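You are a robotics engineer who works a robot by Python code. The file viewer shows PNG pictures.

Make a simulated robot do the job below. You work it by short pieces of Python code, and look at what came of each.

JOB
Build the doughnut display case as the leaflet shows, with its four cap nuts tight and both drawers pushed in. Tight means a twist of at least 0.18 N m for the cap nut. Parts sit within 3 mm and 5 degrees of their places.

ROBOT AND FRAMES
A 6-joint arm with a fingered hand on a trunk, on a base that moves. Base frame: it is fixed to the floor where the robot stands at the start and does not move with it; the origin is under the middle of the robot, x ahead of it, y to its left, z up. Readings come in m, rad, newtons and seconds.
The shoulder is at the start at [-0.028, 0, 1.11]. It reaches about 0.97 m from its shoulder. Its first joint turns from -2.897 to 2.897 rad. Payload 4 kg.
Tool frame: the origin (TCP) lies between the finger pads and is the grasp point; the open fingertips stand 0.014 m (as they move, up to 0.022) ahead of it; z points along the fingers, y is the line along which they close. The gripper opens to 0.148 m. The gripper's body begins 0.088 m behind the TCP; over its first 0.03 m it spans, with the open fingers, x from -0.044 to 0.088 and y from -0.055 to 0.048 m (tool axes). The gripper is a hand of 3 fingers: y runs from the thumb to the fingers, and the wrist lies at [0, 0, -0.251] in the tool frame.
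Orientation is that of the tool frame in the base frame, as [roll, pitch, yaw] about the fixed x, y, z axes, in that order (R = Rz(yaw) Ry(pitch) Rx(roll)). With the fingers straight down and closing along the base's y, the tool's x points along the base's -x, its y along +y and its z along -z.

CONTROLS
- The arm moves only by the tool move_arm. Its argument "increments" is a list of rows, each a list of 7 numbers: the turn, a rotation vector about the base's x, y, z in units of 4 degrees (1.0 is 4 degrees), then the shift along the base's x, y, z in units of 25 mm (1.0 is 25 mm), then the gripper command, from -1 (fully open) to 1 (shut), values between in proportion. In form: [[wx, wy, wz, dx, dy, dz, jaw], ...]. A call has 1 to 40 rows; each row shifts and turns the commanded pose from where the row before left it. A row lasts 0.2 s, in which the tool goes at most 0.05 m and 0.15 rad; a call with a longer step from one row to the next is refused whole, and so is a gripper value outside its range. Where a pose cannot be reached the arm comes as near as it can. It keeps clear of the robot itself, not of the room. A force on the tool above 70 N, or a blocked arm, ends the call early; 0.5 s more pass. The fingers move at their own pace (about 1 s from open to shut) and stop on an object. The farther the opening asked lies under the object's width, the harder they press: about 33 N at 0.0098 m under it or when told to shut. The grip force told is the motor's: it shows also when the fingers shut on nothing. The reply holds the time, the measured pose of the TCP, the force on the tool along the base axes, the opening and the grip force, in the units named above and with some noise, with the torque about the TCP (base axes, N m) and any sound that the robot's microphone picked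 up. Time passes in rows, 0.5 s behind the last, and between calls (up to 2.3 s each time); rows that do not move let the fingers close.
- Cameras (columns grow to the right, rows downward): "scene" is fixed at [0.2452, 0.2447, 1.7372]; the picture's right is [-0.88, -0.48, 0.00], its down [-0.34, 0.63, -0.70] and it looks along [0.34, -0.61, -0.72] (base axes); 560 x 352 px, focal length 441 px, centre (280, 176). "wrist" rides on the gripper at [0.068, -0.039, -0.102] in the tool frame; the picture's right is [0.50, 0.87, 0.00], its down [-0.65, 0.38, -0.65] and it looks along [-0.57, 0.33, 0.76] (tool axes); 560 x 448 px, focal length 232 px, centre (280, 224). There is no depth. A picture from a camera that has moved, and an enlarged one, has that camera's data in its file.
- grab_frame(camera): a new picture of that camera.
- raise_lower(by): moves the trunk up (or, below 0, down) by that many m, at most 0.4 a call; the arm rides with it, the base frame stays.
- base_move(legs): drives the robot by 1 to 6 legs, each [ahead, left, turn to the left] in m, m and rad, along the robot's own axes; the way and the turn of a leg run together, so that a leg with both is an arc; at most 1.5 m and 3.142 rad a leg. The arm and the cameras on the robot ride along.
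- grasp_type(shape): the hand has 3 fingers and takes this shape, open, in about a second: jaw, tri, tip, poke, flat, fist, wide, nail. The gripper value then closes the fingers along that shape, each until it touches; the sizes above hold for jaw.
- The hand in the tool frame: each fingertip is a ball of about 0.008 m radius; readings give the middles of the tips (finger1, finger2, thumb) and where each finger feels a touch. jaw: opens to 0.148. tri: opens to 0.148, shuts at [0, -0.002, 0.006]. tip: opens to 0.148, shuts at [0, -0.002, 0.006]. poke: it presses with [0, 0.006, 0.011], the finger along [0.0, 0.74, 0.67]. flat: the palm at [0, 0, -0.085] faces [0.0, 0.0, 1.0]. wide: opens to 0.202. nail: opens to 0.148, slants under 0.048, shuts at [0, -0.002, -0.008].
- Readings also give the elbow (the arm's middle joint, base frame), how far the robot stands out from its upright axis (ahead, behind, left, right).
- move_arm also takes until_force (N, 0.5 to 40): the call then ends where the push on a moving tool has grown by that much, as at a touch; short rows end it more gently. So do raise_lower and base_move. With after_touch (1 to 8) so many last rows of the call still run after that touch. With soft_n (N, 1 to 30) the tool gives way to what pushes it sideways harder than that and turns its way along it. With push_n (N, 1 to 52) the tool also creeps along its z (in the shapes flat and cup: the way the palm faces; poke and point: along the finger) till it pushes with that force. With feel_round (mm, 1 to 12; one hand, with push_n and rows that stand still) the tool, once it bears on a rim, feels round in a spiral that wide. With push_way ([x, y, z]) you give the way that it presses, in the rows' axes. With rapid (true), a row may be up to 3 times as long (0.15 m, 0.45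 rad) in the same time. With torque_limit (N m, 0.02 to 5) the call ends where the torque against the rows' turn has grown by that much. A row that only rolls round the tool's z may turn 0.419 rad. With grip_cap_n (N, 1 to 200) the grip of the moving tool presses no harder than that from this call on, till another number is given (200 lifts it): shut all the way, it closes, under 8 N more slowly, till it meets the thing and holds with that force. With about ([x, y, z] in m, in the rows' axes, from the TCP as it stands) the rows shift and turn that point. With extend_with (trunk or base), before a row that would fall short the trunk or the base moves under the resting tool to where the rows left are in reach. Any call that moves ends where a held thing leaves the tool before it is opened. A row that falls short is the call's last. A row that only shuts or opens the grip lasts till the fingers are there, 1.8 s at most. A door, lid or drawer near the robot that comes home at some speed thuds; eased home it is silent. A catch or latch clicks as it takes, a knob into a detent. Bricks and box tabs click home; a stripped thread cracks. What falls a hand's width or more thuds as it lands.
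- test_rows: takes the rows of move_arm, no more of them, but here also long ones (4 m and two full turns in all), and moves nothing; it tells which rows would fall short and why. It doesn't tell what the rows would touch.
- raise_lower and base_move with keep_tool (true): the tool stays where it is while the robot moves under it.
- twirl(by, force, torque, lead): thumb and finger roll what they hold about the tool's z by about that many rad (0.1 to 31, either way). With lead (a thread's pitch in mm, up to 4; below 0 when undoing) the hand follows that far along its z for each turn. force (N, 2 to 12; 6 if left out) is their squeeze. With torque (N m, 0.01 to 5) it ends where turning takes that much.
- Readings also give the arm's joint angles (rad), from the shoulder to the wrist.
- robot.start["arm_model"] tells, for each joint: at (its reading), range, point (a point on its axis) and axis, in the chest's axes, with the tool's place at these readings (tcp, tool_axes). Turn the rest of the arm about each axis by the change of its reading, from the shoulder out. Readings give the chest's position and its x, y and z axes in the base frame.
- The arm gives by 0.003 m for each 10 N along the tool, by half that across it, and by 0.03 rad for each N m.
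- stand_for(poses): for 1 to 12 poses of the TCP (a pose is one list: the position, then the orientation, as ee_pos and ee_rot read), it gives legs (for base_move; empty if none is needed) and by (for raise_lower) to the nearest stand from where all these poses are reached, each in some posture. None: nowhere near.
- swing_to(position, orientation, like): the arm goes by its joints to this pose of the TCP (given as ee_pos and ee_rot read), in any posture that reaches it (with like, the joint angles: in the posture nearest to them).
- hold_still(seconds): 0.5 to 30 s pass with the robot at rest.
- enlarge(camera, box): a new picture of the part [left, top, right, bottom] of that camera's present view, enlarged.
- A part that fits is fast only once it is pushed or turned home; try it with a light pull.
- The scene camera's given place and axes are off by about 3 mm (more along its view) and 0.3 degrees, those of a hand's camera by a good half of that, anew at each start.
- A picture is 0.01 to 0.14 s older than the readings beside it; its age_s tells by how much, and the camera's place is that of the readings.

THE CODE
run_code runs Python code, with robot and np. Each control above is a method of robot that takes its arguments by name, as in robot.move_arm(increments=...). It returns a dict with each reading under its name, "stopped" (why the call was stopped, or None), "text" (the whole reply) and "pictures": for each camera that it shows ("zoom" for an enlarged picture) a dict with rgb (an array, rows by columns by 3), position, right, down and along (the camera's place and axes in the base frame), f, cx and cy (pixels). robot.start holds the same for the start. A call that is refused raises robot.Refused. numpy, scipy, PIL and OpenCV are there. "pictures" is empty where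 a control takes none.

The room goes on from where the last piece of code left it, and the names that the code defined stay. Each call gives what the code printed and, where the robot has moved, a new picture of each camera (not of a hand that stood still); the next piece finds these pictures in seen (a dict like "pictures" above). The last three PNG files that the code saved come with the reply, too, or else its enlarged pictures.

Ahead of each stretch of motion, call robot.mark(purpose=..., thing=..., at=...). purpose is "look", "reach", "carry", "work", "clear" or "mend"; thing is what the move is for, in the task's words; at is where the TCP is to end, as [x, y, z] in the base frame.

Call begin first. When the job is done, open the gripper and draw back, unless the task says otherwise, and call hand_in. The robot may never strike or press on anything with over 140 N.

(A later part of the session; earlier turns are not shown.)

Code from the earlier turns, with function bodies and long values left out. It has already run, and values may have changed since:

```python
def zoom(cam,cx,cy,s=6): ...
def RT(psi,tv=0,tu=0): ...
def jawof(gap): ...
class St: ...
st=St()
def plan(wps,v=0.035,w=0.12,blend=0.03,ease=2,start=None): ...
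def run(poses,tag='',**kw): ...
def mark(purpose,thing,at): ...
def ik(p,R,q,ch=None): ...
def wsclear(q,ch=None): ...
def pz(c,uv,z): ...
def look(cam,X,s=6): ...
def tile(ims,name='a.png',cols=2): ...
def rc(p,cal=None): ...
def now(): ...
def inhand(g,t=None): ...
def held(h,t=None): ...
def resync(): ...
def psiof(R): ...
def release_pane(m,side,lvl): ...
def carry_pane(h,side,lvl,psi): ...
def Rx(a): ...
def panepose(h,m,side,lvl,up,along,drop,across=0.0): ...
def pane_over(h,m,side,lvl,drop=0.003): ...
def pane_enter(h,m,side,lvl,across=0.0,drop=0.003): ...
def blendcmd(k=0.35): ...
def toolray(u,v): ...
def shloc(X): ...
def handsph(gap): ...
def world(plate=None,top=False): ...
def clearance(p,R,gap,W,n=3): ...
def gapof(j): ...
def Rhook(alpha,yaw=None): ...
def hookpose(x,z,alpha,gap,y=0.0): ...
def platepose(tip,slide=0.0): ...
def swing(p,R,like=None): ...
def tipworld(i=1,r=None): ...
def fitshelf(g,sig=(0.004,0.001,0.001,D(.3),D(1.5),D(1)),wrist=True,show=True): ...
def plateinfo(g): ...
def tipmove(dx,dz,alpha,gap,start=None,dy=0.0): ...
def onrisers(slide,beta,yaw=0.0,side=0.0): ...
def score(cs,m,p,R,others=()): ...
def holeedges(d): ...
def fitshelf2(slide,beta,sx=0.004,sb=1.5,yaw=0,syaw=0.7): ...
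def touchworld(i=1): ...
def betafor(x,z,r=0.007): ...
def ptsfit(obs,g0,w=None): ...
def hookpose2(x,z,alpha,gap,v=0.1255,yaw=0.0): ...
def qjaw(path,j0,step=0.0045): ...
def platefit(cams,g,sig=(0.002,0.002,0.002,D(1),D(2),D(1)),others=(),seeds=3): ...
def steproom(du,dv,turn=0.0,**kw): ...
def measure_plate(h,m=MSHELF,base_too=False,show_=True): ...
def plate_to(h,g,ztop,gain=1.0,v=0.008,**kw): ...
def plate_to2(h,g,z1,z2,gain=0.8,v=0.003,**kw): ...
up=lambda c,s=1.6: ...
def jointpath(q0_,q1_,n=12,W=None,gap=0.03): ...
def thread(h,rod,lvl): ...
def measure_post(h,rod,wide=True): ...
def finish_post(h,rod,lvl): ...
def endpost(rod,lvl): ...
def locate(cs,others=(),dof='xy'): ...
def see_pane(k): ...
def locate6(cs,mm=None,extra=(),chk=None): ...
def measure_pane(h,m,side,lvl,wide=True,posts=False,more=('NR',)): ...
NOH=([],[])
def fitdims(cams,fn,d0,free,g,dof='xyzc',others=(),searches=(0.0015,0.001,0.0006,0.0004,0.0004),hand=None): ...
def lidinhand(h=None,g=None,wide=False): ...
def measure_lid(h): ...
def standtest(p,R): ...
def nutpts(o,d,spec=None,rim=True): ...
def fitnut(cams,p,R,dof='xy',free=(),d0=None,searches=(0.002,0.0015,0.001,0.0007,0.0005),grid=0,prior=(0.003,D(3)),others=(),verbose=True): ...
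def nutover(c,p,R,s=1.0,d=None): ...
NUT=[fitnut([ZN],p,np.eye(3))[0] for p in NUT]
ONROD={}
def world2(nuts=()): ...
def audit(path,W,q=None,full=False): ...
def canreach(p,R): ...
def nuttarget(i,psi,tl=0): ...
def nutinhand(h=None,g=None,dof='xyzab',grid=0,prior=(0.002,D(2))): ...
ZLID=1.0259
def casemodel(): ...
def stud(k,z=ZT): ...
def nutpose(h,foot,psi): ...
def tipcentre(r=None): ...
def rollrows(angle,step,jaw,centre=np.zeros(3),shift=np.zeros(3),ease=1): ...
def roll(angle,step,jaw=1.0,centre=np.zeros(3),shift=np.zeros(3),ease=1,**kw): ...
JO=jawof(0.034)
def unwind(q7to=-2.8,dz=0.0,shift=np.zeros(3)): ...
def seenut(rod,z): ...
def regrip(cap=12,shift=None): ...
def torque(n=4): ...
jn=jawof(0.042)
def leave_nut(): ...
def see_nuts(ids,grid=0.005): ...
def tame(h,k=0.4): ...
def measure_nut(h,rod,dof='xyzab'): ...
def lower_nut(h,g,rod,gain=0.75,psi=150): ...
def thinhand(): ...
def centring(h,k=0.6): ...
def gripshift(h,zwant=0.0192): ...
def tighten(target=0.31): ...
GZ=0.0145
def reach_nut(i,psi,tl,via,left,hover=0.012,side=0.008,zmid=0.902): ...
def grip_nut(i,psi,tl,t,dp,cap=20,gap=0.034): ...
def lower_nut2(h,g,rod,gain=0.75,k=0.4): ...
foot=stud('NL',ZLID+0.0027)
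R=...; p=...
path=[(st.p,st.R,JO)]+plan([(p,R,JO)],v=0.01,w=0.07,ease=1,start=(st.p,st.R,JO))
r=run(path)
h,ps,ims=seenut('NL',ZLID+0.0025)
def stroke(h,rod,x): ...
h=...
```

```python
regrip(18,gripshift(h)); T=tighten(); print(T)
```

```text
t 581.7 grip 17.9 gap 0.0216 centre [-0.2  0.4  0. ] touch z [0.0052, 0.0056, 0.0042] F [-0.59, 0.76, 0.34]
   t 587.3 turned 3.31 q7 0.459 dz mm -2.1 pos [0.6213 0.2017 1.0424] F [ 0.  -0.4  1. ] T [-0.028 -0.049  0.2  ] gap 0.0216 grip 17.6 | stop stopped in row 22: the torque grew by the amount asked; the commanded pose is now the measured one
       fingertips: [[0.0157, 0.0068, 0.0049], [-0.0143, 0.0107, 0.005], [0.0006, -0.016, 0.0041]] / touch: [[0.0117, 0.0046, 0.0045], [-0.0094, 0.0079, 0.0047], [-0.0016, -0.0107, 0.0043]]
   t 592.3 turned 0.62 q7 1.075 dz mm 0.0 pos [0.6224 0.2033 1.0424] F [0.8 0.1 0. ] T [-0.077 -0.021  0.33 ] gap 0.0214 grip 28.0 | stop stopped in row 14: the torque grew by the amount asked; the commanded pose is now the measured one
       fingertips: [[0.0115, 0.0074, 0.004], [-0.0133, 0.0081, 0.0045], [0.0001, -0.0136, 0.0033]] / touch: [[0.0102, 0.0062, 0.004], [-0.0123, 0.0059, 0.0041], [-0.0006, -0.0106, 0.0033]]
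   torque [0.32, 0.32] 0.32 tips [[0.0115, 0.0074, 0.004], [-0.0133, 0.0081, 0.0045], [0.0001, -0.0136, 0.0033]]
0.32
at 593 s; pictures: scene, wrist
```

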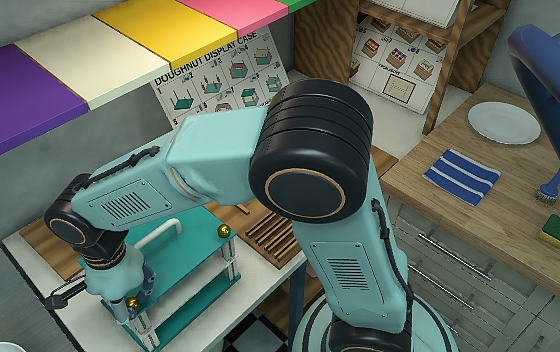

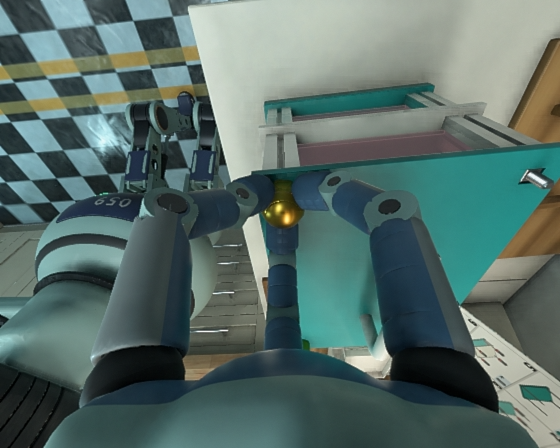

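```python
ONROD['NL']=T; leave_nut()
print(psiof(st.R) if 'psiof' in globals() else '', st.p, GZ, gapof(jn))
for tl in (16,18,19,20,22):
  for psi in (-10,0,10):
    GZ=0.0155
    tp,tR=nuttarget(3,psi,tl); q,e=ik(tp,tR,np.array([1.569, 0.904, 0.0, 1.255, 0.195, 0.88, -0.531]))
    print(tl,psi,np.round(tp,4),clearance(tp,tR,0.032,world2(),3),'ws',round(wsclear(q),3),round(e,4),np.round(q,2))
```

```text
t 594.6 stop None | pos [0.6224 0.2034 1.0435] err mm [0. 0. 0.] rot err deg [0. 0. 0.] | F [ 0.3 -0.5  2.7] T [-0.09  0.01  0.02] | gap 0.0411 grip 0.0
     mean force: [0.31, 0.32, 1.35] / joints allow a turn about the tool's z of: [1.92, -4.014]
-35.17943323840779 [0.6224 0.2034 1.0435] 0.0145 0.042
16 -10 [ 1.092  -0.0335  0.8913] [(-3.3, 'wall', 'f0.0'), (1.1, 'board', 'f2.2'), (11.2, 'table', 'f2.2')] ws 0.104 0.0099 [1.51 1.5  0.   0.05 0.15 1.3  0.16]
16 0 [ 1.092  -0.0335  0.8913] [(1.0, 'board', 'f2.2'), (4.1, 'wall', 'f0.0'), (11.1, 'table', 'f2.2')] ws 0.104 0.0099 [ 1.51  1.5   0.    0.05  0.15  1.3  -0.02]
16 10 [ 1.092  -0.0335  0.8913] [(-3.3, 'wall', 'f1.0'), (1.1, 'board', 'f2.2'), (11.2, 'table', 'f2.2')] ws 0.104 0.0099 [ 1.51  1.5   0.    0.05  0.15  1.3  -0.19]
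18 -10 [ 1.0918 -0.0335  0.8912] [(-1.3, 'wall', 'f0.0'), (0.3, 'board', 'f2.2'), (10.4, 'table', 'f2.2')] ws 0.083 0.0 [1.51 1.39 0.   0.29 0.16 1.14 0.14]
18 0 [ 1.0918 -0.0335  0.8912] [(0.2, 'board', 'f2.2'), (6.0, 'wall', 'f0.0'), (10.3, 'table', 'f2.2')] ws 0.083 0.0 [ 1.51  1.39  0.    0.29  0.16  1.14 -0.04]
18 10 [ 1.0918 -0.0335  0.8912] [(-1.3, 'wall', 'f1.0'), (0.3, 'board', 'f2.2'), (10.4, 'table', 'f2.2')] ws 0.083 0.0 [ 1.51  1.39  0.    0.29  0.16  1.14 -0.21]
19 -10 [ 1.0917 -0.0335  0.8912] [(-0.4, 'wall', 'f0.0'), (-0.1, 'board', 'f2.2'), (10.0, 'table', 'f2.2')] ws 0.068 0.0 [1.51 1.32 0.   0.44 0.17 1.04 0.12]
19 0 [ 1.0917 -0.0335  0.8912] [(-0.2, 'board', 'f2.2'), (6.9, 'wall', 'f0.0'), (9.9, 'table', 'f2.2')] ws 0.068 0.0 [ 1.51  1.32  0.    0.44  0.17  1.04 -0.05]
19 10 [ 1.0917 -0.0335  0.8912] [(-0.4, 'wall', 'f1.0'), (-0.1, 'board', 'f2.2'), (10.0, 'table', 'f2.2')] ws 0.068 0.0 [ 1.51  1.32  0.    0.44  0.17  1.04 -0.23]
20 -10 [ 1.0916 -0.0335  0.8911] [(-0.5, 'board', 'f2.2'), (0.6, 'wall', 'f0.0'), (9.6, 'table', 'f2.2')] ws 0.06 0.0 [1.51 1.28 0.   0.53 0.17 0.98 0.11]
20 0 [ 1.0916 -0.0335  0.8911] [(-0.6, 'board', 'f2.2'), (7.1, 'wall', 'f0.2'), (9.5, 'table', 'f2.2')] ws 0.06 0.0 [ 1.51  1.28  0.    0.53  0.17  0.98 -0.06]
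20 10 [ 1.0916 -0.0335  0.8911] [(-0.5, 'board', 'f2.2'), (0.6, 'wall', 'f1.0'), (9.6, 'table', 'f2.2')] ws 0.06 0.0 [ 1.51  1.28  0.    0.53  0.17  0.98 -0.24]
22 -10 [ 1.0914 -0.0335  0.8911] [(-1.3, 'board', 'f2.2'), (2.6, 'wall', 'f0.0'), (8.8, 'table', 'f2.2')] ws 0.051 0.0 [1.51 1.23 0.   0.65 0.18 0.87 0.09]
22 0 [ 1.0914 -0.0335  0.8911] [(-1.4, 'board', 'f2.2'), (7.2, 'wall', 'f0.2'), (8.7, 'table', 'f2.2')] ws 0.051 0.0 [ 1.51  1.23  0.    0.65  0.18  0.87 -0.08]
22 10 [ 1.0914 -0.0335  0.8911] [(-1.3, 'board', 'f2.2'), (2.6, 'wall', 'f1.0'), (8.8, 'table', 'f2.2')] ws 0.051 0.0 [ 1.51  1.23  0.    0.65  0.18  0.87 -0.25]
at 595 s; pictures: scene, wrist
```

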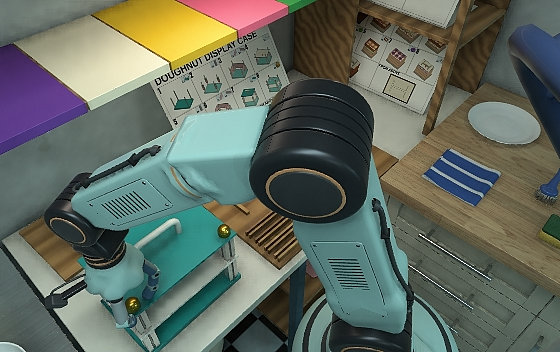

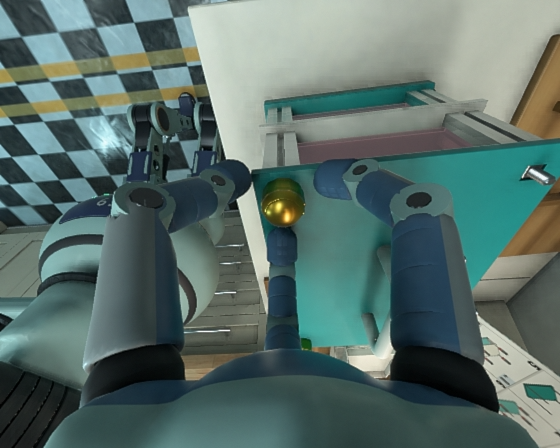

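```python
GZ=0.0165
tp,tR=nuttarget(3,0,20); hov=tp-tR[:,2]*0.02+[-0.004,0,0]
wps=[(st.p+[0,0,0.042],None,None),(np.array([0.635,0.03,1.088]),RT(5),None),(np.array([0.675,-0.10,1.075]),RT(25),None),(np.array([0.765,-0.125,0.965]),RT(30),None),(np.array([0.858,-0.108,0.906]),RT(30,-4),None),(np.array([0.96,-0.065,0.903]),RT(12,-12),jawof(0.038)),(np.array([1.04,-0.04,0.908]),RT(2,-19),None),(hov,tR,jawof(0.036))]
path=plan(wps,v=0.034,w=0.14,blend=[0.012,0.04,0.04,0.04,0.03,0.03,0.02],ease=3); out,q=audit(path,world2([3]),full=True); print(hov)
```

```text
[0.622 0.203 1.052] (154, (3.8, 'nutNL', 'f2.2'), np.float64(0.0), np.float64(2.03), np.float64(0.96), np.float64(1.08))
[0.622 0.203 1.069] (155, (11.7, 'nutNL', 'f2.2'), np.float64(0.0), np.float64(2.0), np.float64(1.01), np.float64(1.08))
[0.623 0.195 1.085] (157, (25.9, 'nutNL', 'f2.2'), np.float64(0.0), np.float64(1.99), np.float64(1.05), np.float64(1.03))
[0.625 0.161 1.086] (157, (30.3, 'nutNL', 'f2.2'), np.float64(0.0), np.float64(2.03), np.float64(1.05), np.float64(0.8))
[0.628 0.127 1.087] (156, (30.6, 'handle', 'f0.2'), np.float64(0.0), np.float64(2.07), np.float64(1.04), np.float64(0.57))
[0.63  0.094 1.087] (154, (32.0, 'handle', 'f0.2'), np.float64(0.0), np.float64(2.1), np.float64(1.04), np.float64(0.34))
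[0.633 0.06  1.088] (151, (33.3, 'handle', 'f0.2'), np.float64(0.0), np.float64(2.12), np.float64(1.04), np.float64(0.1))
[0.638 0.027 1.087] (146, (30.0, 'nutNR', 'f1.2'), np.float64(0.0), np.float64(2.12), np.float64(1.04), np.float64(-0.12))
[ 0.646 -0.006  1.084] (138, (23.4, 'nutNR', 'f2.2'), np.float64(0.0), np.float64(2.11), np.float64(1.04), np.float64(-0.31))
[ 0.656 -0.038  1.081] (128, (26.7, 'nutNR', 'f2.2'), np.float64(0.0), np.float64(2.09), np.float64(1.03), np.float64(-0.49))
[ 0.666 -0.07   1.078] (116, (36.2, 'nutNR', 'f0.2'), np.float64(0.0), np.float64(2.06), np.float64(1.03), np.float64(-0.65))
[ 0.679 -0.093  1.067] (100, (41.8, 'case', 'f0.2'), np.float64(0.0), np.float64(2.02), np.float64(1.0), np.float64(-0.77))
[ 0.697 -0.106  1.048] (81, (42.4, 'case', 'f0.2'), np.float64(0.0), np.float64(1.99), np.float64(0.96), np.float64(-0.82))
[ 0.718 -0.112  1.022] (60, (34.5, 'case', 'f0.1'), np.float64(0.0), np.float64(1.96), np.float64(0.91), np.float64(-0.85))
[ 0.74  -0.118  0.996] (44, (26.3, 'case', 'f0.0'), np.float64(0.0), np.float64(1.91), np.float64(0.87), np.float64(-0.87))
[ 0.762 -0.122  0.972] (40, (28.1, 'case', 'f0.0'), np.float64(0.0), np.float64(1.86), np.float64(0.84), np.float64(-0.89))
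[ 0.787 -0.121  0.951] (40, (27.6, 'case', 'f0.0'), np.float64(0.0), np.float64(1.79), np.float64(0.81), np.float64(-0.88))
[ 0.815 -0.116  0.933] (37, (27.7, 'case', 'cam'), np.float64(0.0), np.float64(1.72), np.float64(0.79), np.float64(-0.87))
[ 0.844 -0.11   0.916] (34, (17.3, 'rboard', 'f2.2'), np.float64(0.0), np.float64(1.64), np.float64(0.77), np.float64(-0.85))
[ 0.873 -0.101  0.906] (30, (8.6, 'case', 'cam'), np.float64(0.0), np.float64(1.56), np.float64(0.77), np.float64(-0.78))
[ 0.904 -0.088  0.905] (22, (17.4, 'case', 'cam'), np.float64(0.0), np.float64(1.47), np.float64(0.76), np.float64(-0.66))
[ 0.935 -0.075  0.904] (18, (16.0, 'board', 'f2.2'), np.float64(0.0), np.float64(1.38), np.float64(0.76), np.float64(-0.53))
[ 0.967 -0.063  0.904] (14, (14.2, 'board', 'f2.2'), np.float64(0.0), np.float64(1.28), np.float64(0.76), np.float64(-0.41))
[ 0.999 -0.053  0.905] (14, (14.6, 'board', 'f2.2'), np.float64(0.0), np.float64(1.17), np.float64(0.77), np.float64(-0.3))
[ 1.031 -0.043  0.907] (15, (15.5, 'board', 'f2.2'), np.float64(0.0), np.float64(1.04), np.float64(0.78), np.float64(-0.2))
[ 1.056 -0.038  0.909] (21, (14.5, 'nut3', 'f0.2'), np.float64(0.0), np.float64(0.89), np.float64(0.83), np.float64(-0.13))
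[ 1.072 -0.035  0.91 ] (28, (13.3, 'nut3', 'f0.2'), np.float64(0.0), np.float64(0.75), np.float64(0.89), np.float64(-0.1))
[ 1.081 -0.034  0.911] (34, (14.4, 'nut3', 'f0.2'), np.float64(0.0), np.float64(0.67), np.float64(0.93), np.float64(-0.08))
rows 28 wall shelf 14 nearest (3.8, 'nutNL', 'f2.2') ik 0.0 q end [ 1.51  1.19  0.    0.67  0.18  0.93 -0.08]
[ 1.0808 -0.0335  0.9109]
at 595 s; pictures: none, as the robot has not moved
```

```python
wps=[(st.p+[0,0,0.042],None,None),(np.array([0.635,0.03,1.088]),RT(5),None),(np.array([0.675,-0.10,1.075]),RT(25),None),(np.array([0.765,-0.125,0.965]),RT(33),None),(np.array([0.875,-0.108,0.906]),RT(36,-4),None),(np.array([0.97,-0.063,0.903]),RT(14,-12),jawof(0.038)),(np.array([1.04,-0.04,0.907]),RT(2,-19),None),(hov,tR,jawof(0.036))]
path=plan(wps,v=0.034,w=0.14,blend=[0.012,0.04,0.04,0.04,0.03,0.03,0.02],ease=3); out,q=audit(path,world2([3])); print([o[1] for o in out[14:24]])
if min(o[1][0] for o in out[3:])>11 and min(o[0] for o in out)>11:
    mark('reach','cap nut',tp); r=run(path)
    t,dp,ims=see_nuts([3]); tile(ims+[look('wrist',NUT[3]+[0.02,0,0.0],2)['rgb']])
```

```text
rows 28 wall shelf 13 nearest (3.8, 'nutNL', 'f2.2') ik 0.0 q end [ 1.51  1.19  0.    0.67  0.18  0.93 -0.08]
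[(26.3, 'case', 'f0.0'), (28.1, 'case', 'f0.0'), (28.2, 'case', 'f0.0'), (32.0, 'case', 'f0.0'), (23.0, 'rboard', 'f2.2'), (10.5, 'rboard', 'f2.2'), (14.6, 'rboard', 'f2.2'), (18.8, 'board', 'f2.2'), (14.4, 'board', 'f2.2'), (14.1, 'board', 'f2.2')]
at 595 s; pictures: none, as the robot has not moved
```

```python
mark('reach','cap nut',tp); r=run(path)
t,dp,ims=see_nuts([3]); tile(ims+[look('wrist',NUT[3]+[0.02,0,0.0],2)['rgb']])
```

```text
t 600.6 stop None | pos [ 1.0811 -0.0323  0.9074] err mm [ 0.3  1.2 -3.5] rot err deg [ 0.4   0.2  -0.06] | F [ 0.2 -0.6  0.1] T [ 0.02 -0.   -0.01] | gap 0.0365 grip 0.0
     joints allow a turn about the tool's z of: [2.967, -2.793]
   nut [ 1.0936 -0.0324  0.87  ] axis [0. 0.] dims  n [69] med 0.111 inl 0.93
   camera place error [ 0.1 -1.1  0. ]
at 601 s; pictures: scene, wrist, a.png
```

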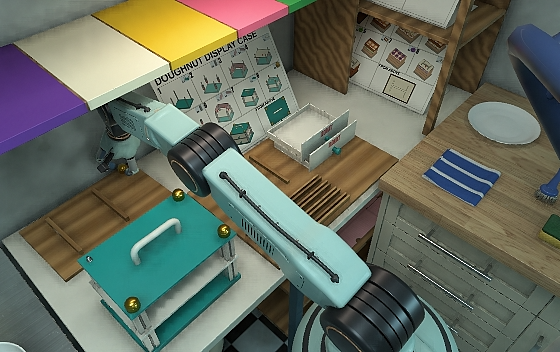

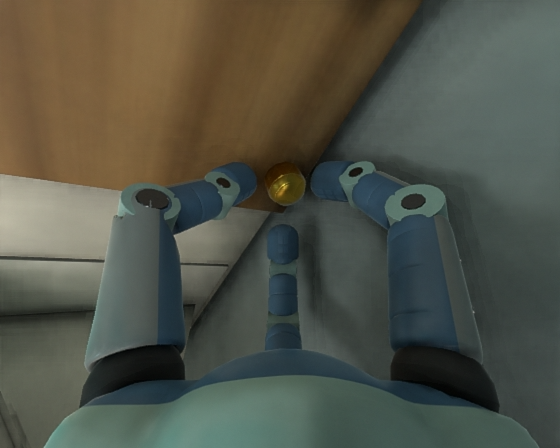

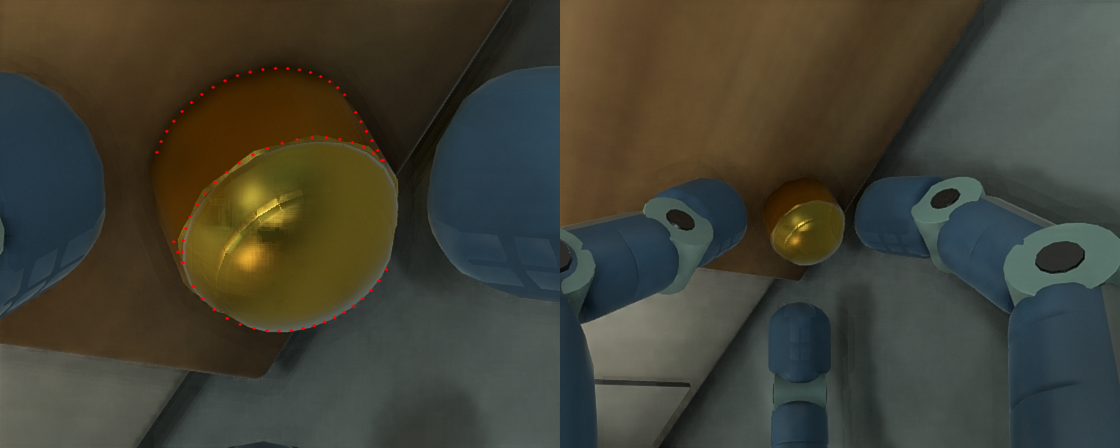

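```python
c=look('wrist',NUT[3]+[0.02,0,0.0],2)
for uv in [(700-560,445),(745-560,378),(775-560,290)]: print(pz(c,uv,0.8595))
for uv in [(800-560,278),(980-560,3),(860-560,178)]: print(pz(c,uv,0.870))
ZD4=[rc(zoom('scene',312,138,5)),rc(zoom('scene',332,140,9)),rc(zoom('scene',292,130,9))]
for c in ZD4: c['hand']=NOH
tile([up(c['rgb'],2) if False else c['rgb'] for c in ZD4])
```

```text
[ 1.1385 -0.2244  0.8595]
[ 1.1337 -0.1483  0.8595]
[ 1.1151 -0.0808  0.8595]
[ 1.1135 -0.0626  0.87  ]
[1.1072 0.0436 0.87  ]
[ 1.1086 -0.0142  0.87  ]
at 601 s; pictures: a.png
```

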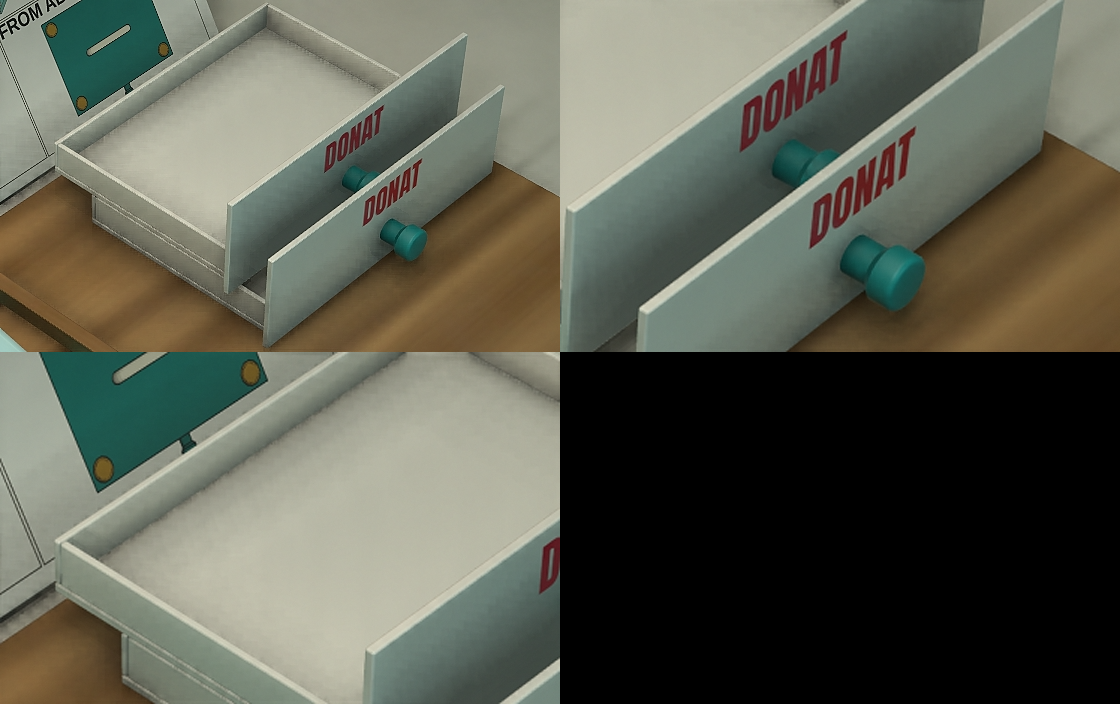

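```python
t,dp,ims=see_nuts([3])
st.pc,st.Rc=st.p.copy(),st.R.copy(); st.p,st.R=t[0]+dp,t[1]; blendcmd(0.3)
GZ=0.0175; tp,tR=nuttarget(3,0,20); tp-=tR[:,1]*0.001
r=run(plan([(tp+[0,0,0.008],tR,jawof(0.032)),(tp,tR,None)],v=0.004,ease=1,blend=0.003),until_force=2.0); print(r['fingertips'])
t=now(); c=look('wrist',NUT[3]+[0,0,0.01],6); c['hand']=thinhand(); cs=look('scene',NUT[3]+[0,0,0.01],12)
p,R,_=fitnut([c],NUT[3]-dp,np.eye(3),dof='xy',grid=0.003); h=inhand((p,R),t); print('in hand',np.round(h[0]*1000,1),'dome base centre in hand',np.round((h[0]+h[1][:,2]*0.0124)*1000,1))
tile([nutover(c,p,R),cs['rgb']])
```

```text
nut [ 1.0935 -0.0324  0.87  ] axis [0. 0.] dims  n [69] med 0.114 inl 0.93
   camera place error [ 0.11 -1.1   0.  ]
 t 602.3 stop None | pos [ 1.0919 -0.0334  0.8953] err mm [1.2 0.1 2.5] rot err deg [-0.34  0.08 -0.06] | F [-0.2  0.4 -0.4] T [-0.04  0.04  0.  ] | gap 0.0312 grip 0.1
     joints allow a turn about the tool's z of: [2.967, -2.793]
[[0.0207, 0.0116, 0.0059], [-0.0198, 0.0127, 0.0066], [0.0003, -0.0241, 0.0057]]
   nut [ 1.0934 -0.0344  0.87  ] axis [0. 0.] dims  n [70] med 0.115 inl 0.94
in hand [-0.1 -5.1 24.7] dome base centre in hand [-0.2 -0.8 13.1]
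at 602 s; pictures: scene, wrist, a.png
```

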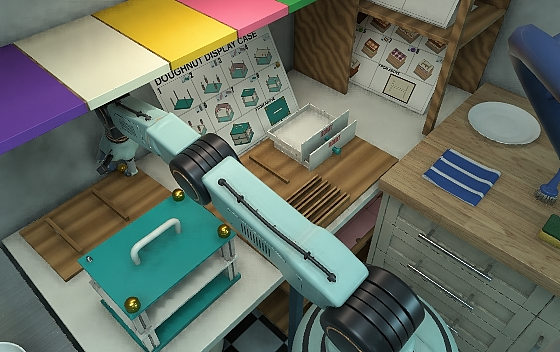

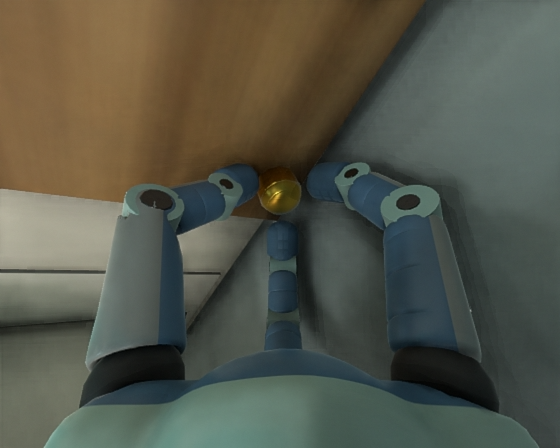

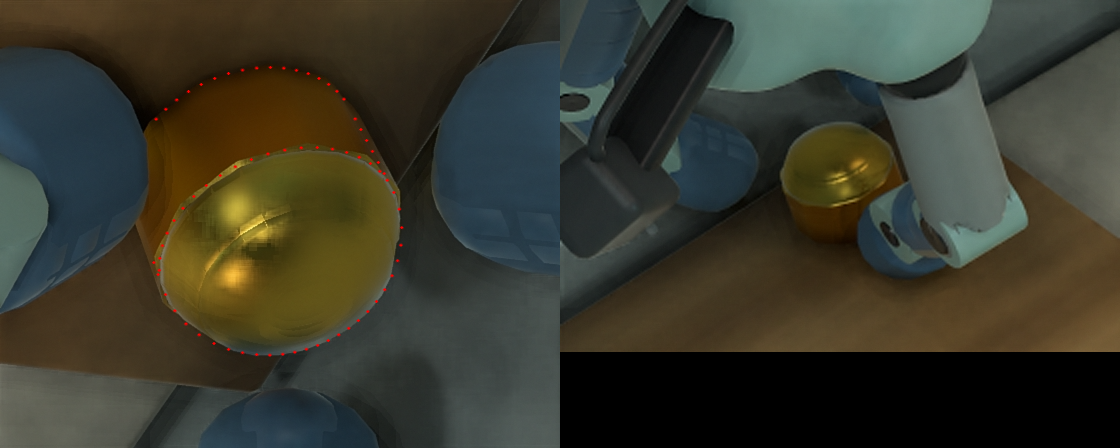

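```python
r=run(plan([(st.p+[-0.0005,0,-0.007],None,None)],v=0.002,ease=1),until_force=1.8); print(r['fingertips'])
def nutcheck(g0,sc=12):
    t=now(); c=look('wrist',g0+[0,0,0.01],6); c['hand']=thinhand(); cs=look('scene',g0+[0,0,0.01],sc)
    p,R,_=fitnut([c],g0,np.eye(3),dof='xy',grid=0.003); h=inhand((p,R),t); print('in hand',np.round(h[0]*1000,1),'dome base centre in hand',np.round((h[0]+h[1][:,2]*0.0124)*1000,1))
    tile([nutover(c,p,R),cs['rgb']]); return h,p
h,p=nutcheck(NUT[3])
```

```text
t 603.4 stop stopped in row 3: the force on the tool changed by as much as was asked; the commanded pose now lies on the row's line, as far along as the tool got | pos [ 1.0912 -0.0336  0.8952] err mm [ 1.  -0.1  9.4] rot err deg [-0.34  0.08 -0.06] | F [0.3 0.1 1. ] T [-0.02  0.01  0.04] | gap 0.0312 grip 0.0
     touch: [-, -, [0.003, -0.0256, 0.0153]] / joints allow a turn about the tool's z of: [2.967, -2.793] / stopped in row 3: the force on the tool changed by as much as was asked; the commanded pose now lies on the row's line, as far along as the tool got
[[0.0207, 0.0116, 0.0059], [-0.0198, 0.0127, 0.0066], [0.0003, -0.0241, 0.0057]]
   nut [ 1.0933 -0.0326  0.87  ] axis [0. 0.] dims  n [73] med 0.134 inl 0.79
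in hand [ 0.7 -5.  23.1] dome base centre in hand [ 0.7 -0.8 11.5]
at 603 s; pictures: scene, wrist, a.png
```

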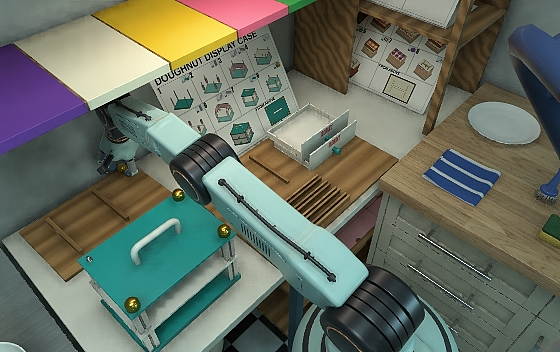

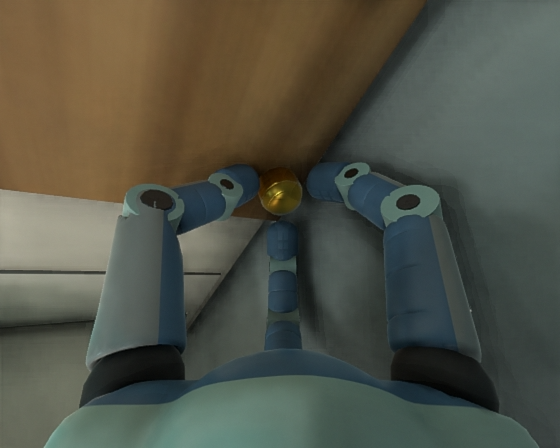

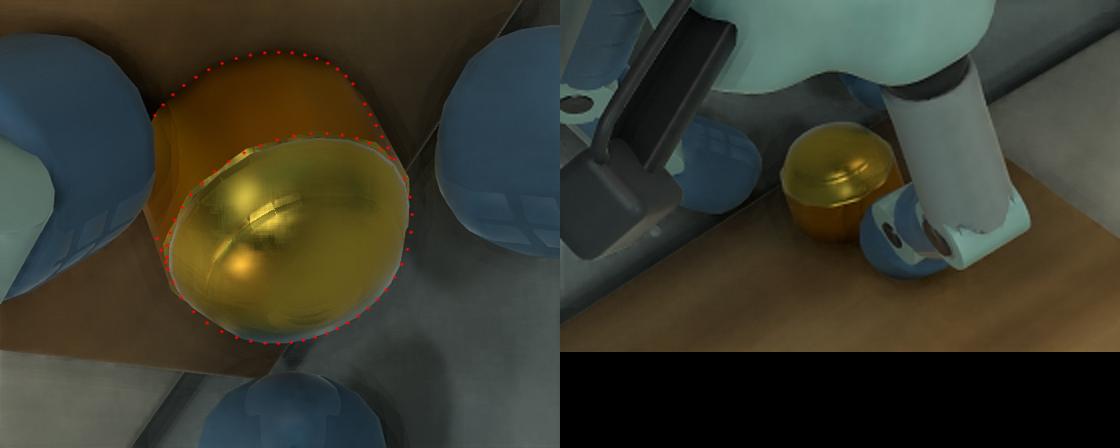

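```python
P=[(st.p+[0,0,-0.0005],st.R,jawof(0.027)),(st.p+[0,0,-0.0015],st.R,1.0),(st.p+[0,0,-0.0018],st.R,1.0),(st.p+[0,0,-0.0018],st.R,1.0)]
r=run(P,grip_cap_n=8); print(r['fingertips'])
h,p=nutcheck(NUT[3])
```

```text
t 604.8 stop None | pos [ 1.0911 -0.0338  0.8948] err mm [-0.  -0.2  1.4] rot err deg [0. 0. 0.] | F [0.1 0.4 2.5] T [-0.01 -0.03 -0.01] | gap 0.0246 grip 5.6
     touch: [[0.0099, 0.0065, 0.0071], [-0.0081, 0.0067, 0.0066], [-0.0003, -0.012, 0.0066]] / joints allow a turn about the tool's z of: [2.967, -2.793]
[[0.0155, 0.0094, 0.0037], [-0.0128, 0.0075, 0.0053], [0.0003, -0.0177, 0.0048]]
   nut [ 1.0938 -0.0327  0.87  ] axis [0. 0.] dims  n [44] med 0.158 inl 0.8
in hand [ 0.9 -4.3 23. ] dome base centre in hand [ 0.8 -0.1 11.4]
at 605 s; pictures: scene, wrist, a.png
```

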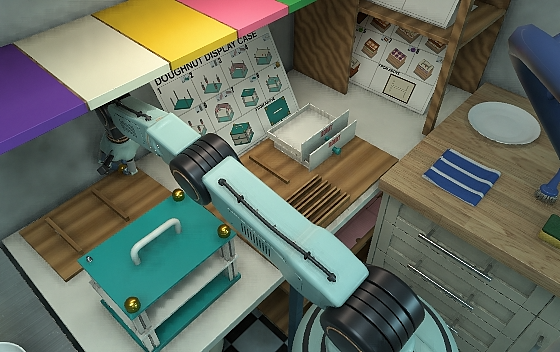

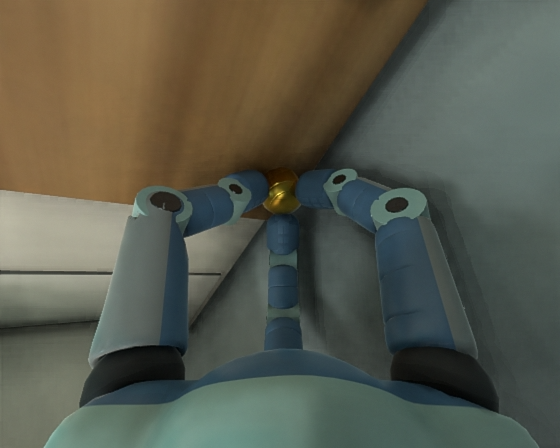

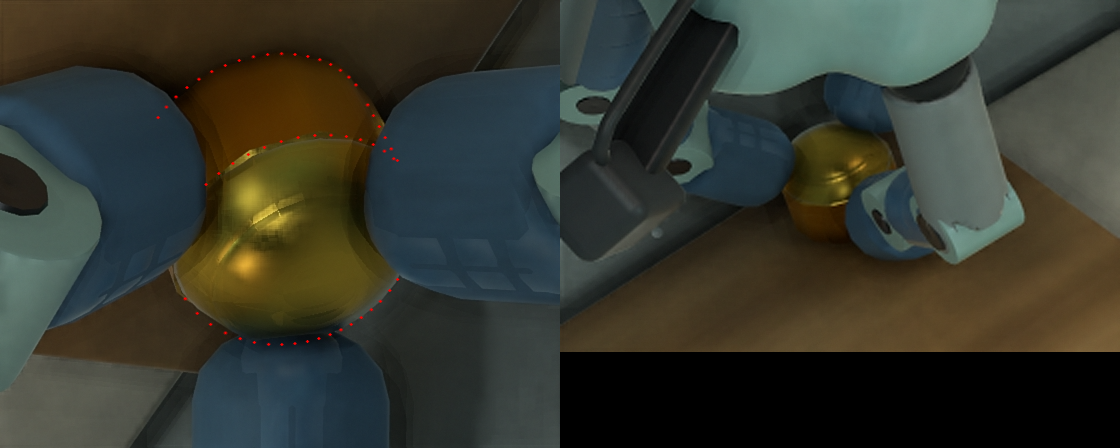

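```python
h4=h; resync(); p0=st.p.copy()
tgt=np.array([0.968,-0.042,p0[2]+0.004])
path=plan([(p0+[-0.008,0,0.004],None,None),(tgt,None,None)],v=0.02,blend=0.004,ease=2); audit(path,world2())
for u in (0.95,0.96,0.97,0.98,0.99):
    q,e=ik(np.array([u,-0.042,0.8895]),RT(15),np.array(st.r['joint angles'])); q2,e=ik(np.array([u,-0.042,0.8990]),st.R,np.array(st.r['joint angles'])); print(u,wsclear(q),wsclear(q2))
mark('carry','cap nut',tgt); r=run(path); print(r['fingertips'])
g=held(h4); t=now(); c=look('wrist',g[0]+[0,0,0.01],6); c['hand']=thinhand(); cs=look('scene',g[0]+[0,0,0.01],12); cs['hand']=NOH
p,R,_=fitnut([c],*g,dof='xy'); h=inhand((p,R),t); print(np.round(h[0]*1000,1),p); tile([nutover(c,p,R),nutover(cs,p,R)])
```

```text
rows 9 wall shelf 21 nearest (6.0, 'board', 'f2.2') ik 0.0 q end [ 1.53  0.84  0.    1.44  0.29  0.53 -0.24]
0.95 0.01735352812195807 0.034798899289724676
0.96 0.01973110015303959 0.03206313155472746
0.97 0.023808173653508034 0.028184801271285885
0.98 0.02729286990955019 0.024937786729894516
0.99 0.03354771880643231 0.022730521714707012
 t 607.0 stop stopped in row 9: the held thing left the tool; the commanded pose is now the measured one | pos [ 0.9744 -0.0442  0.8994] err mm [ 6.4 -2.2  2.3] rot err deg [-0.08 -0.36  0.06] | F [-0.7 -0.5  1.4] T [-0.01 -0.01 -0.01] | gap 0.02 grip 5.3
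     touch: [[0.0096, 0.0049, 0.0121], [-0.0081, 0.0053, 0.0124], [-0.0001, -0.0093, 0.0086]] / joints allow a turn about the tool's z of: [3.142, -2.793] / stopped in row 9: the held thing left the tool; the commanded pose is now the measured one
[[0.0121, 0.0055, 0.0034], [-0.0099, 0.0046, 0.004], [-0.0002, -0.0136, 0.003]]
   nut [ 0.983  -0.0429  0.8774] axis [-0.34  0.05] dims  n [9] med 0.135 inl 0.78
[-0.  -0.4 24.5] [ 0.983  -0.0429  0.8774]
at 607 s; pictures: scene, wrist, a.png
```

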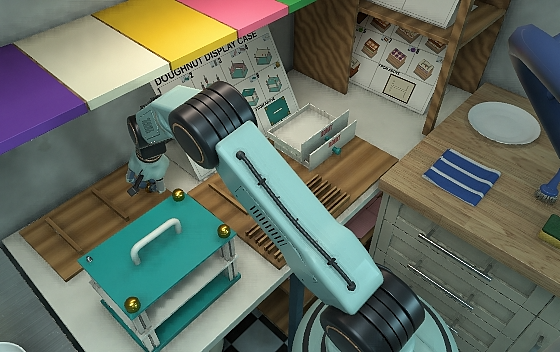

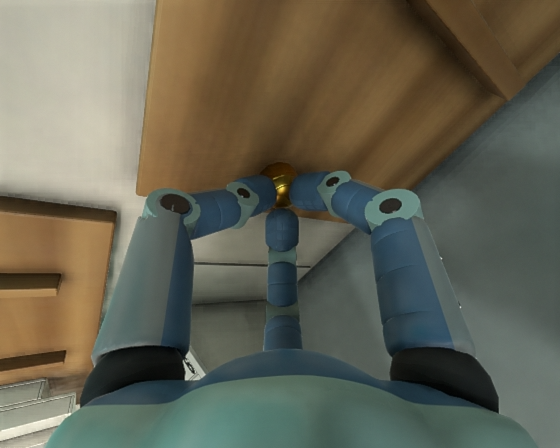

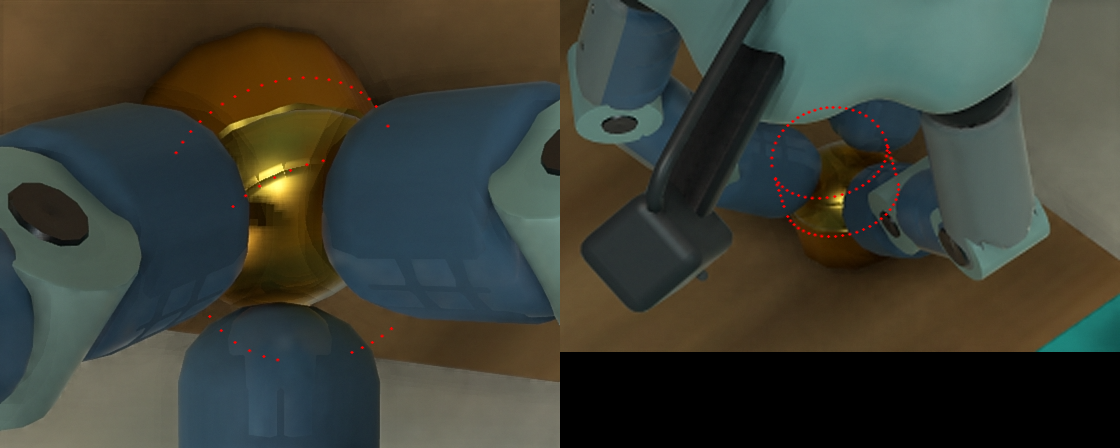

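```python
g0=np.array([0.977,-0.044,0.870]); c=look('wrist',g0+[0,0,0.01],5); c['hand']=thinhand(); cs=look('scene',g0+[0,0,0.01],12); cs['hand']=thinhand()
p,R,_=fitnut([c],g0,np.eye(3),dof='xy',grid=0.007); p2,R2,_=fitnut([cs],g0,np.eye(3),dof='xy',grid=0.007)
tile([nutover(c,p,R),nutover(cs,p,R)])
```

```text
nut [ 0.981 -0.043  0.87 ] axis [0. 0.] dims  n [32] med 0.157 inl 0.91
   nut [ 0.979  -0.0422  0.87  ] axis [0. 0.] dims  n [34] med 0.144 inl 0.97
at 607 s; pictures: a.png
```

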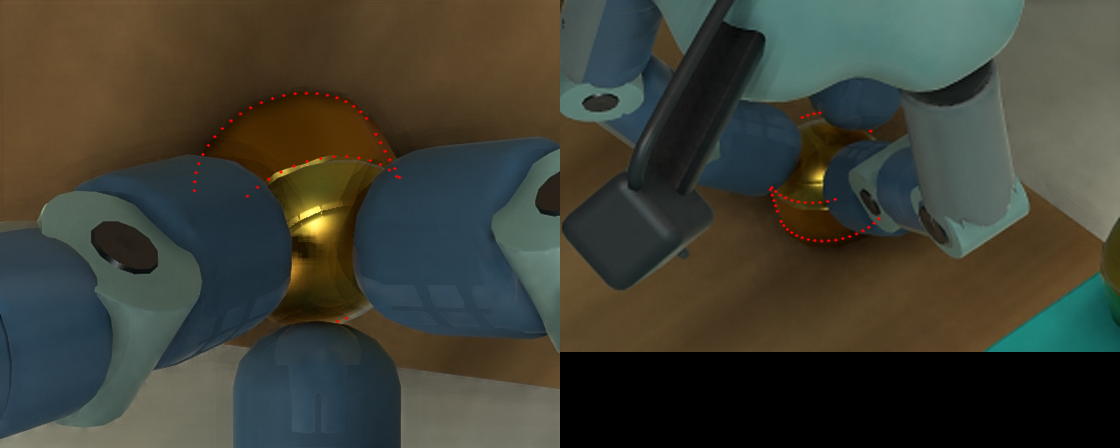

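```python
NUT[3]=np.array([0.9798,-0.0425,0.870]); GZ=0.0135; resync()
tp,tR=nuttarget(3,15,0)
path=[(st.p,st.R,jawof(0.04))]+plan([(tp+[0,0,0.006],tR,jawof(0.038))],v=0.02,w=0.1,ease=1,start=(st.p,st.R,jawof(0.04))); audit(path,world2([3]),full=True)
mark('reach','cap nut',tp); r=run(path)
t,dp,ims=see_nuts([3]); cs=look('scene',NUT[3]+[0,0,0.01],12); cs['hand']=thinhand(); p2,R2,_=fitnut([cs],NUT[3],np.eye(3),dof='xy',grid=0.004); tile(ims+[nutover(cs,p2,R2)])
```

```text
[ 0.975 -0.043  0.901] (27, (7.2, 'board', 'f2.2'), np.float64(0.0), np.float64(1.41), np.float64(0.54), np.float64(-0.23))
[ 0.975 -0.043  0.9  ] (23, (6.9, 'nut3', 'f0.2'), np.float64(0.0), np.float64(1.37), np.float64(0.6), np.float64(-0.24))
[ 0.976 -0.043  0.899] (17, (5.0, 'nut3', 'f1.2'), np.float64(0.0), np.float64(1.27), np.float64(0.72), np.float64(-0.26))
[ 0.977 -0.043  0.898] (15, (3.4, 'nut3', 'f1.2'), np.float64(0.0), np.float64(1.17), np.float64(0.85), np.float64(-0.29))
[ 0.978 -0.043  0.897] (14, (2.4, 'nut3', 'f1.2'), np.float64(0.0), np.float64(1.05), np.float64(0.99), np.float64(-0.31))
[ 0.979 -0.043  0.896] (20, (2.0, 'nut3', 'f1.2'), np.float64(0.0), np.float64(0.91), np.float64(1.13), np.float64(-0.34))
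[ 0.98  -0.042  0.896] (24, (2.0, 'nut3', 'f1.2'), np.float64(0.0), np.float64(0.83), np.float64(1.2), np.float64(-0.35))
rows 7 wall shelf 14 nearest (2.0, 'nut3', 'f1.2') ik 0.0 q end [ 1.53  1.11  0.    0.83  0.16  1.2  -0.35]
 t 609.4 stop None | pos [ 0.9813 -0.0442  0.8935] err mm [ 1.5 -1.7 -2. ] rot err deg [-0.23 -0.04  0.07] | F [-0.5  0.7  0.3] T [-0.03  0.03  0.01] | gap 0.0388 grip 0.1
     joints allow a turn about the tool's z of: [3.316, -2.618]
   nut [ 0.978  -0.0428  0.87  ] axis [0. 0.] dims  n [62] med 0.131 inl 0.92
   camera place error [1.8  0.28 0.  ]
   nut [ 0.9789 -0.0424  0.87  ] axis [0. 0.] dims  n [61] med 0.116 inl 0.92
at 609 s; pictures: scene, wrist, a.png
```

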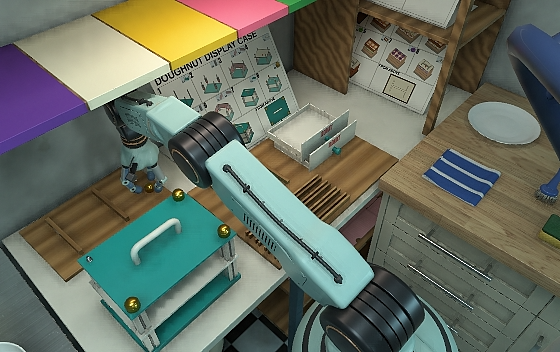

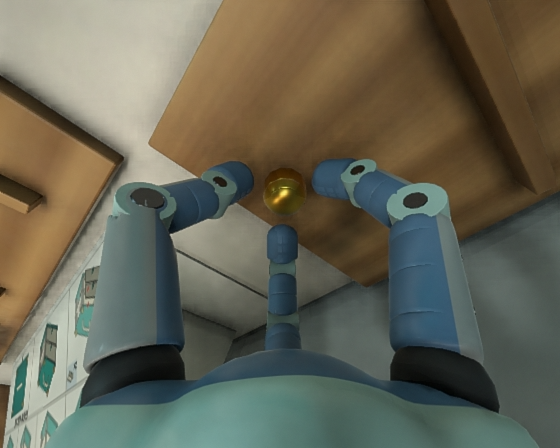

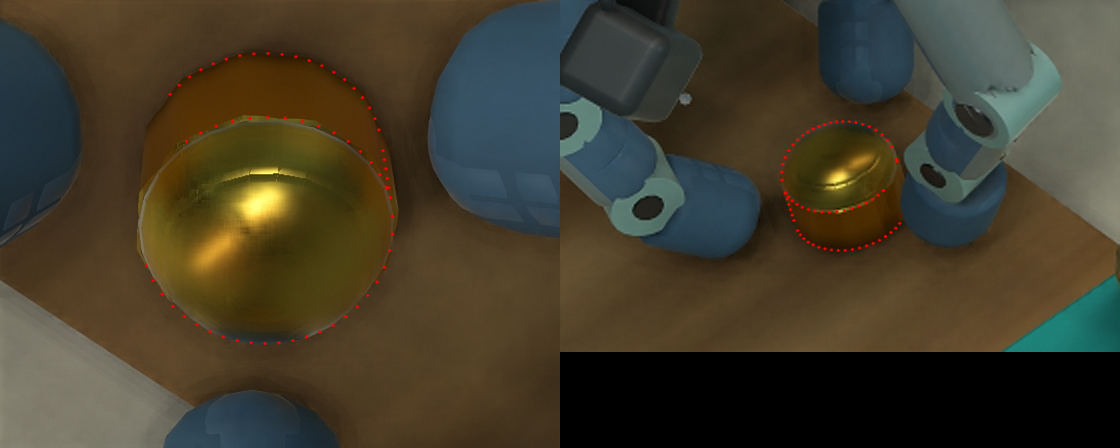

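```python
GZ=0.0128
hN,ims=grip_nut(3,15,0,t,dp,cap=20); tile(ims)
```

```text
t 610.5 stop None | pos [ 0.9807 -0.0432  0.8887] err mm [ 1.9 -0.4 -0.1] rot err deg [-0.23 -0.04 -0.05] | F [-0.1 -0.2  0.1] T [ 0.03  0.02 -0.02] | gap 0.034 grip 0.0
     joints allow a turn about the tool's z of: [3.316, -2.618]
 t 612.0 stop None | pos [ 0.9807 -0.0432  0.8884] err mm [ 1.9 -0.5 -0.4] rot err deg [-0.2  -0.15 -0.05] | F [0.1 0.  0.4] T [ 0.02 -0.01 -0.02] | gap 0.0219 grip 14.2
     mean force: [0.06, -0.04, 0.24] / touch: [[0.0114, 0.0065, 0.0051], [-0.0103, 0.0063, 0.0044], [0.0016, -0.0131, 0.0043]] / joints allow a turn about the tool's z of: [3.316, -2.618]
[[0.0147, 0.009, 0.0052], [-0.0152, 0.0076, 0.0053], [0.0, -0.0174, 0.0056]]
   nut [ 0.9811 -0.0416  0.87  ] axis [0. 0.] dims  n [47] med 0.101 inl 0.85
   in hand [-0.9  1.2 18.8] [-0.1  0. ]
at 612 s; pictures: scene, wrist, a.png
```

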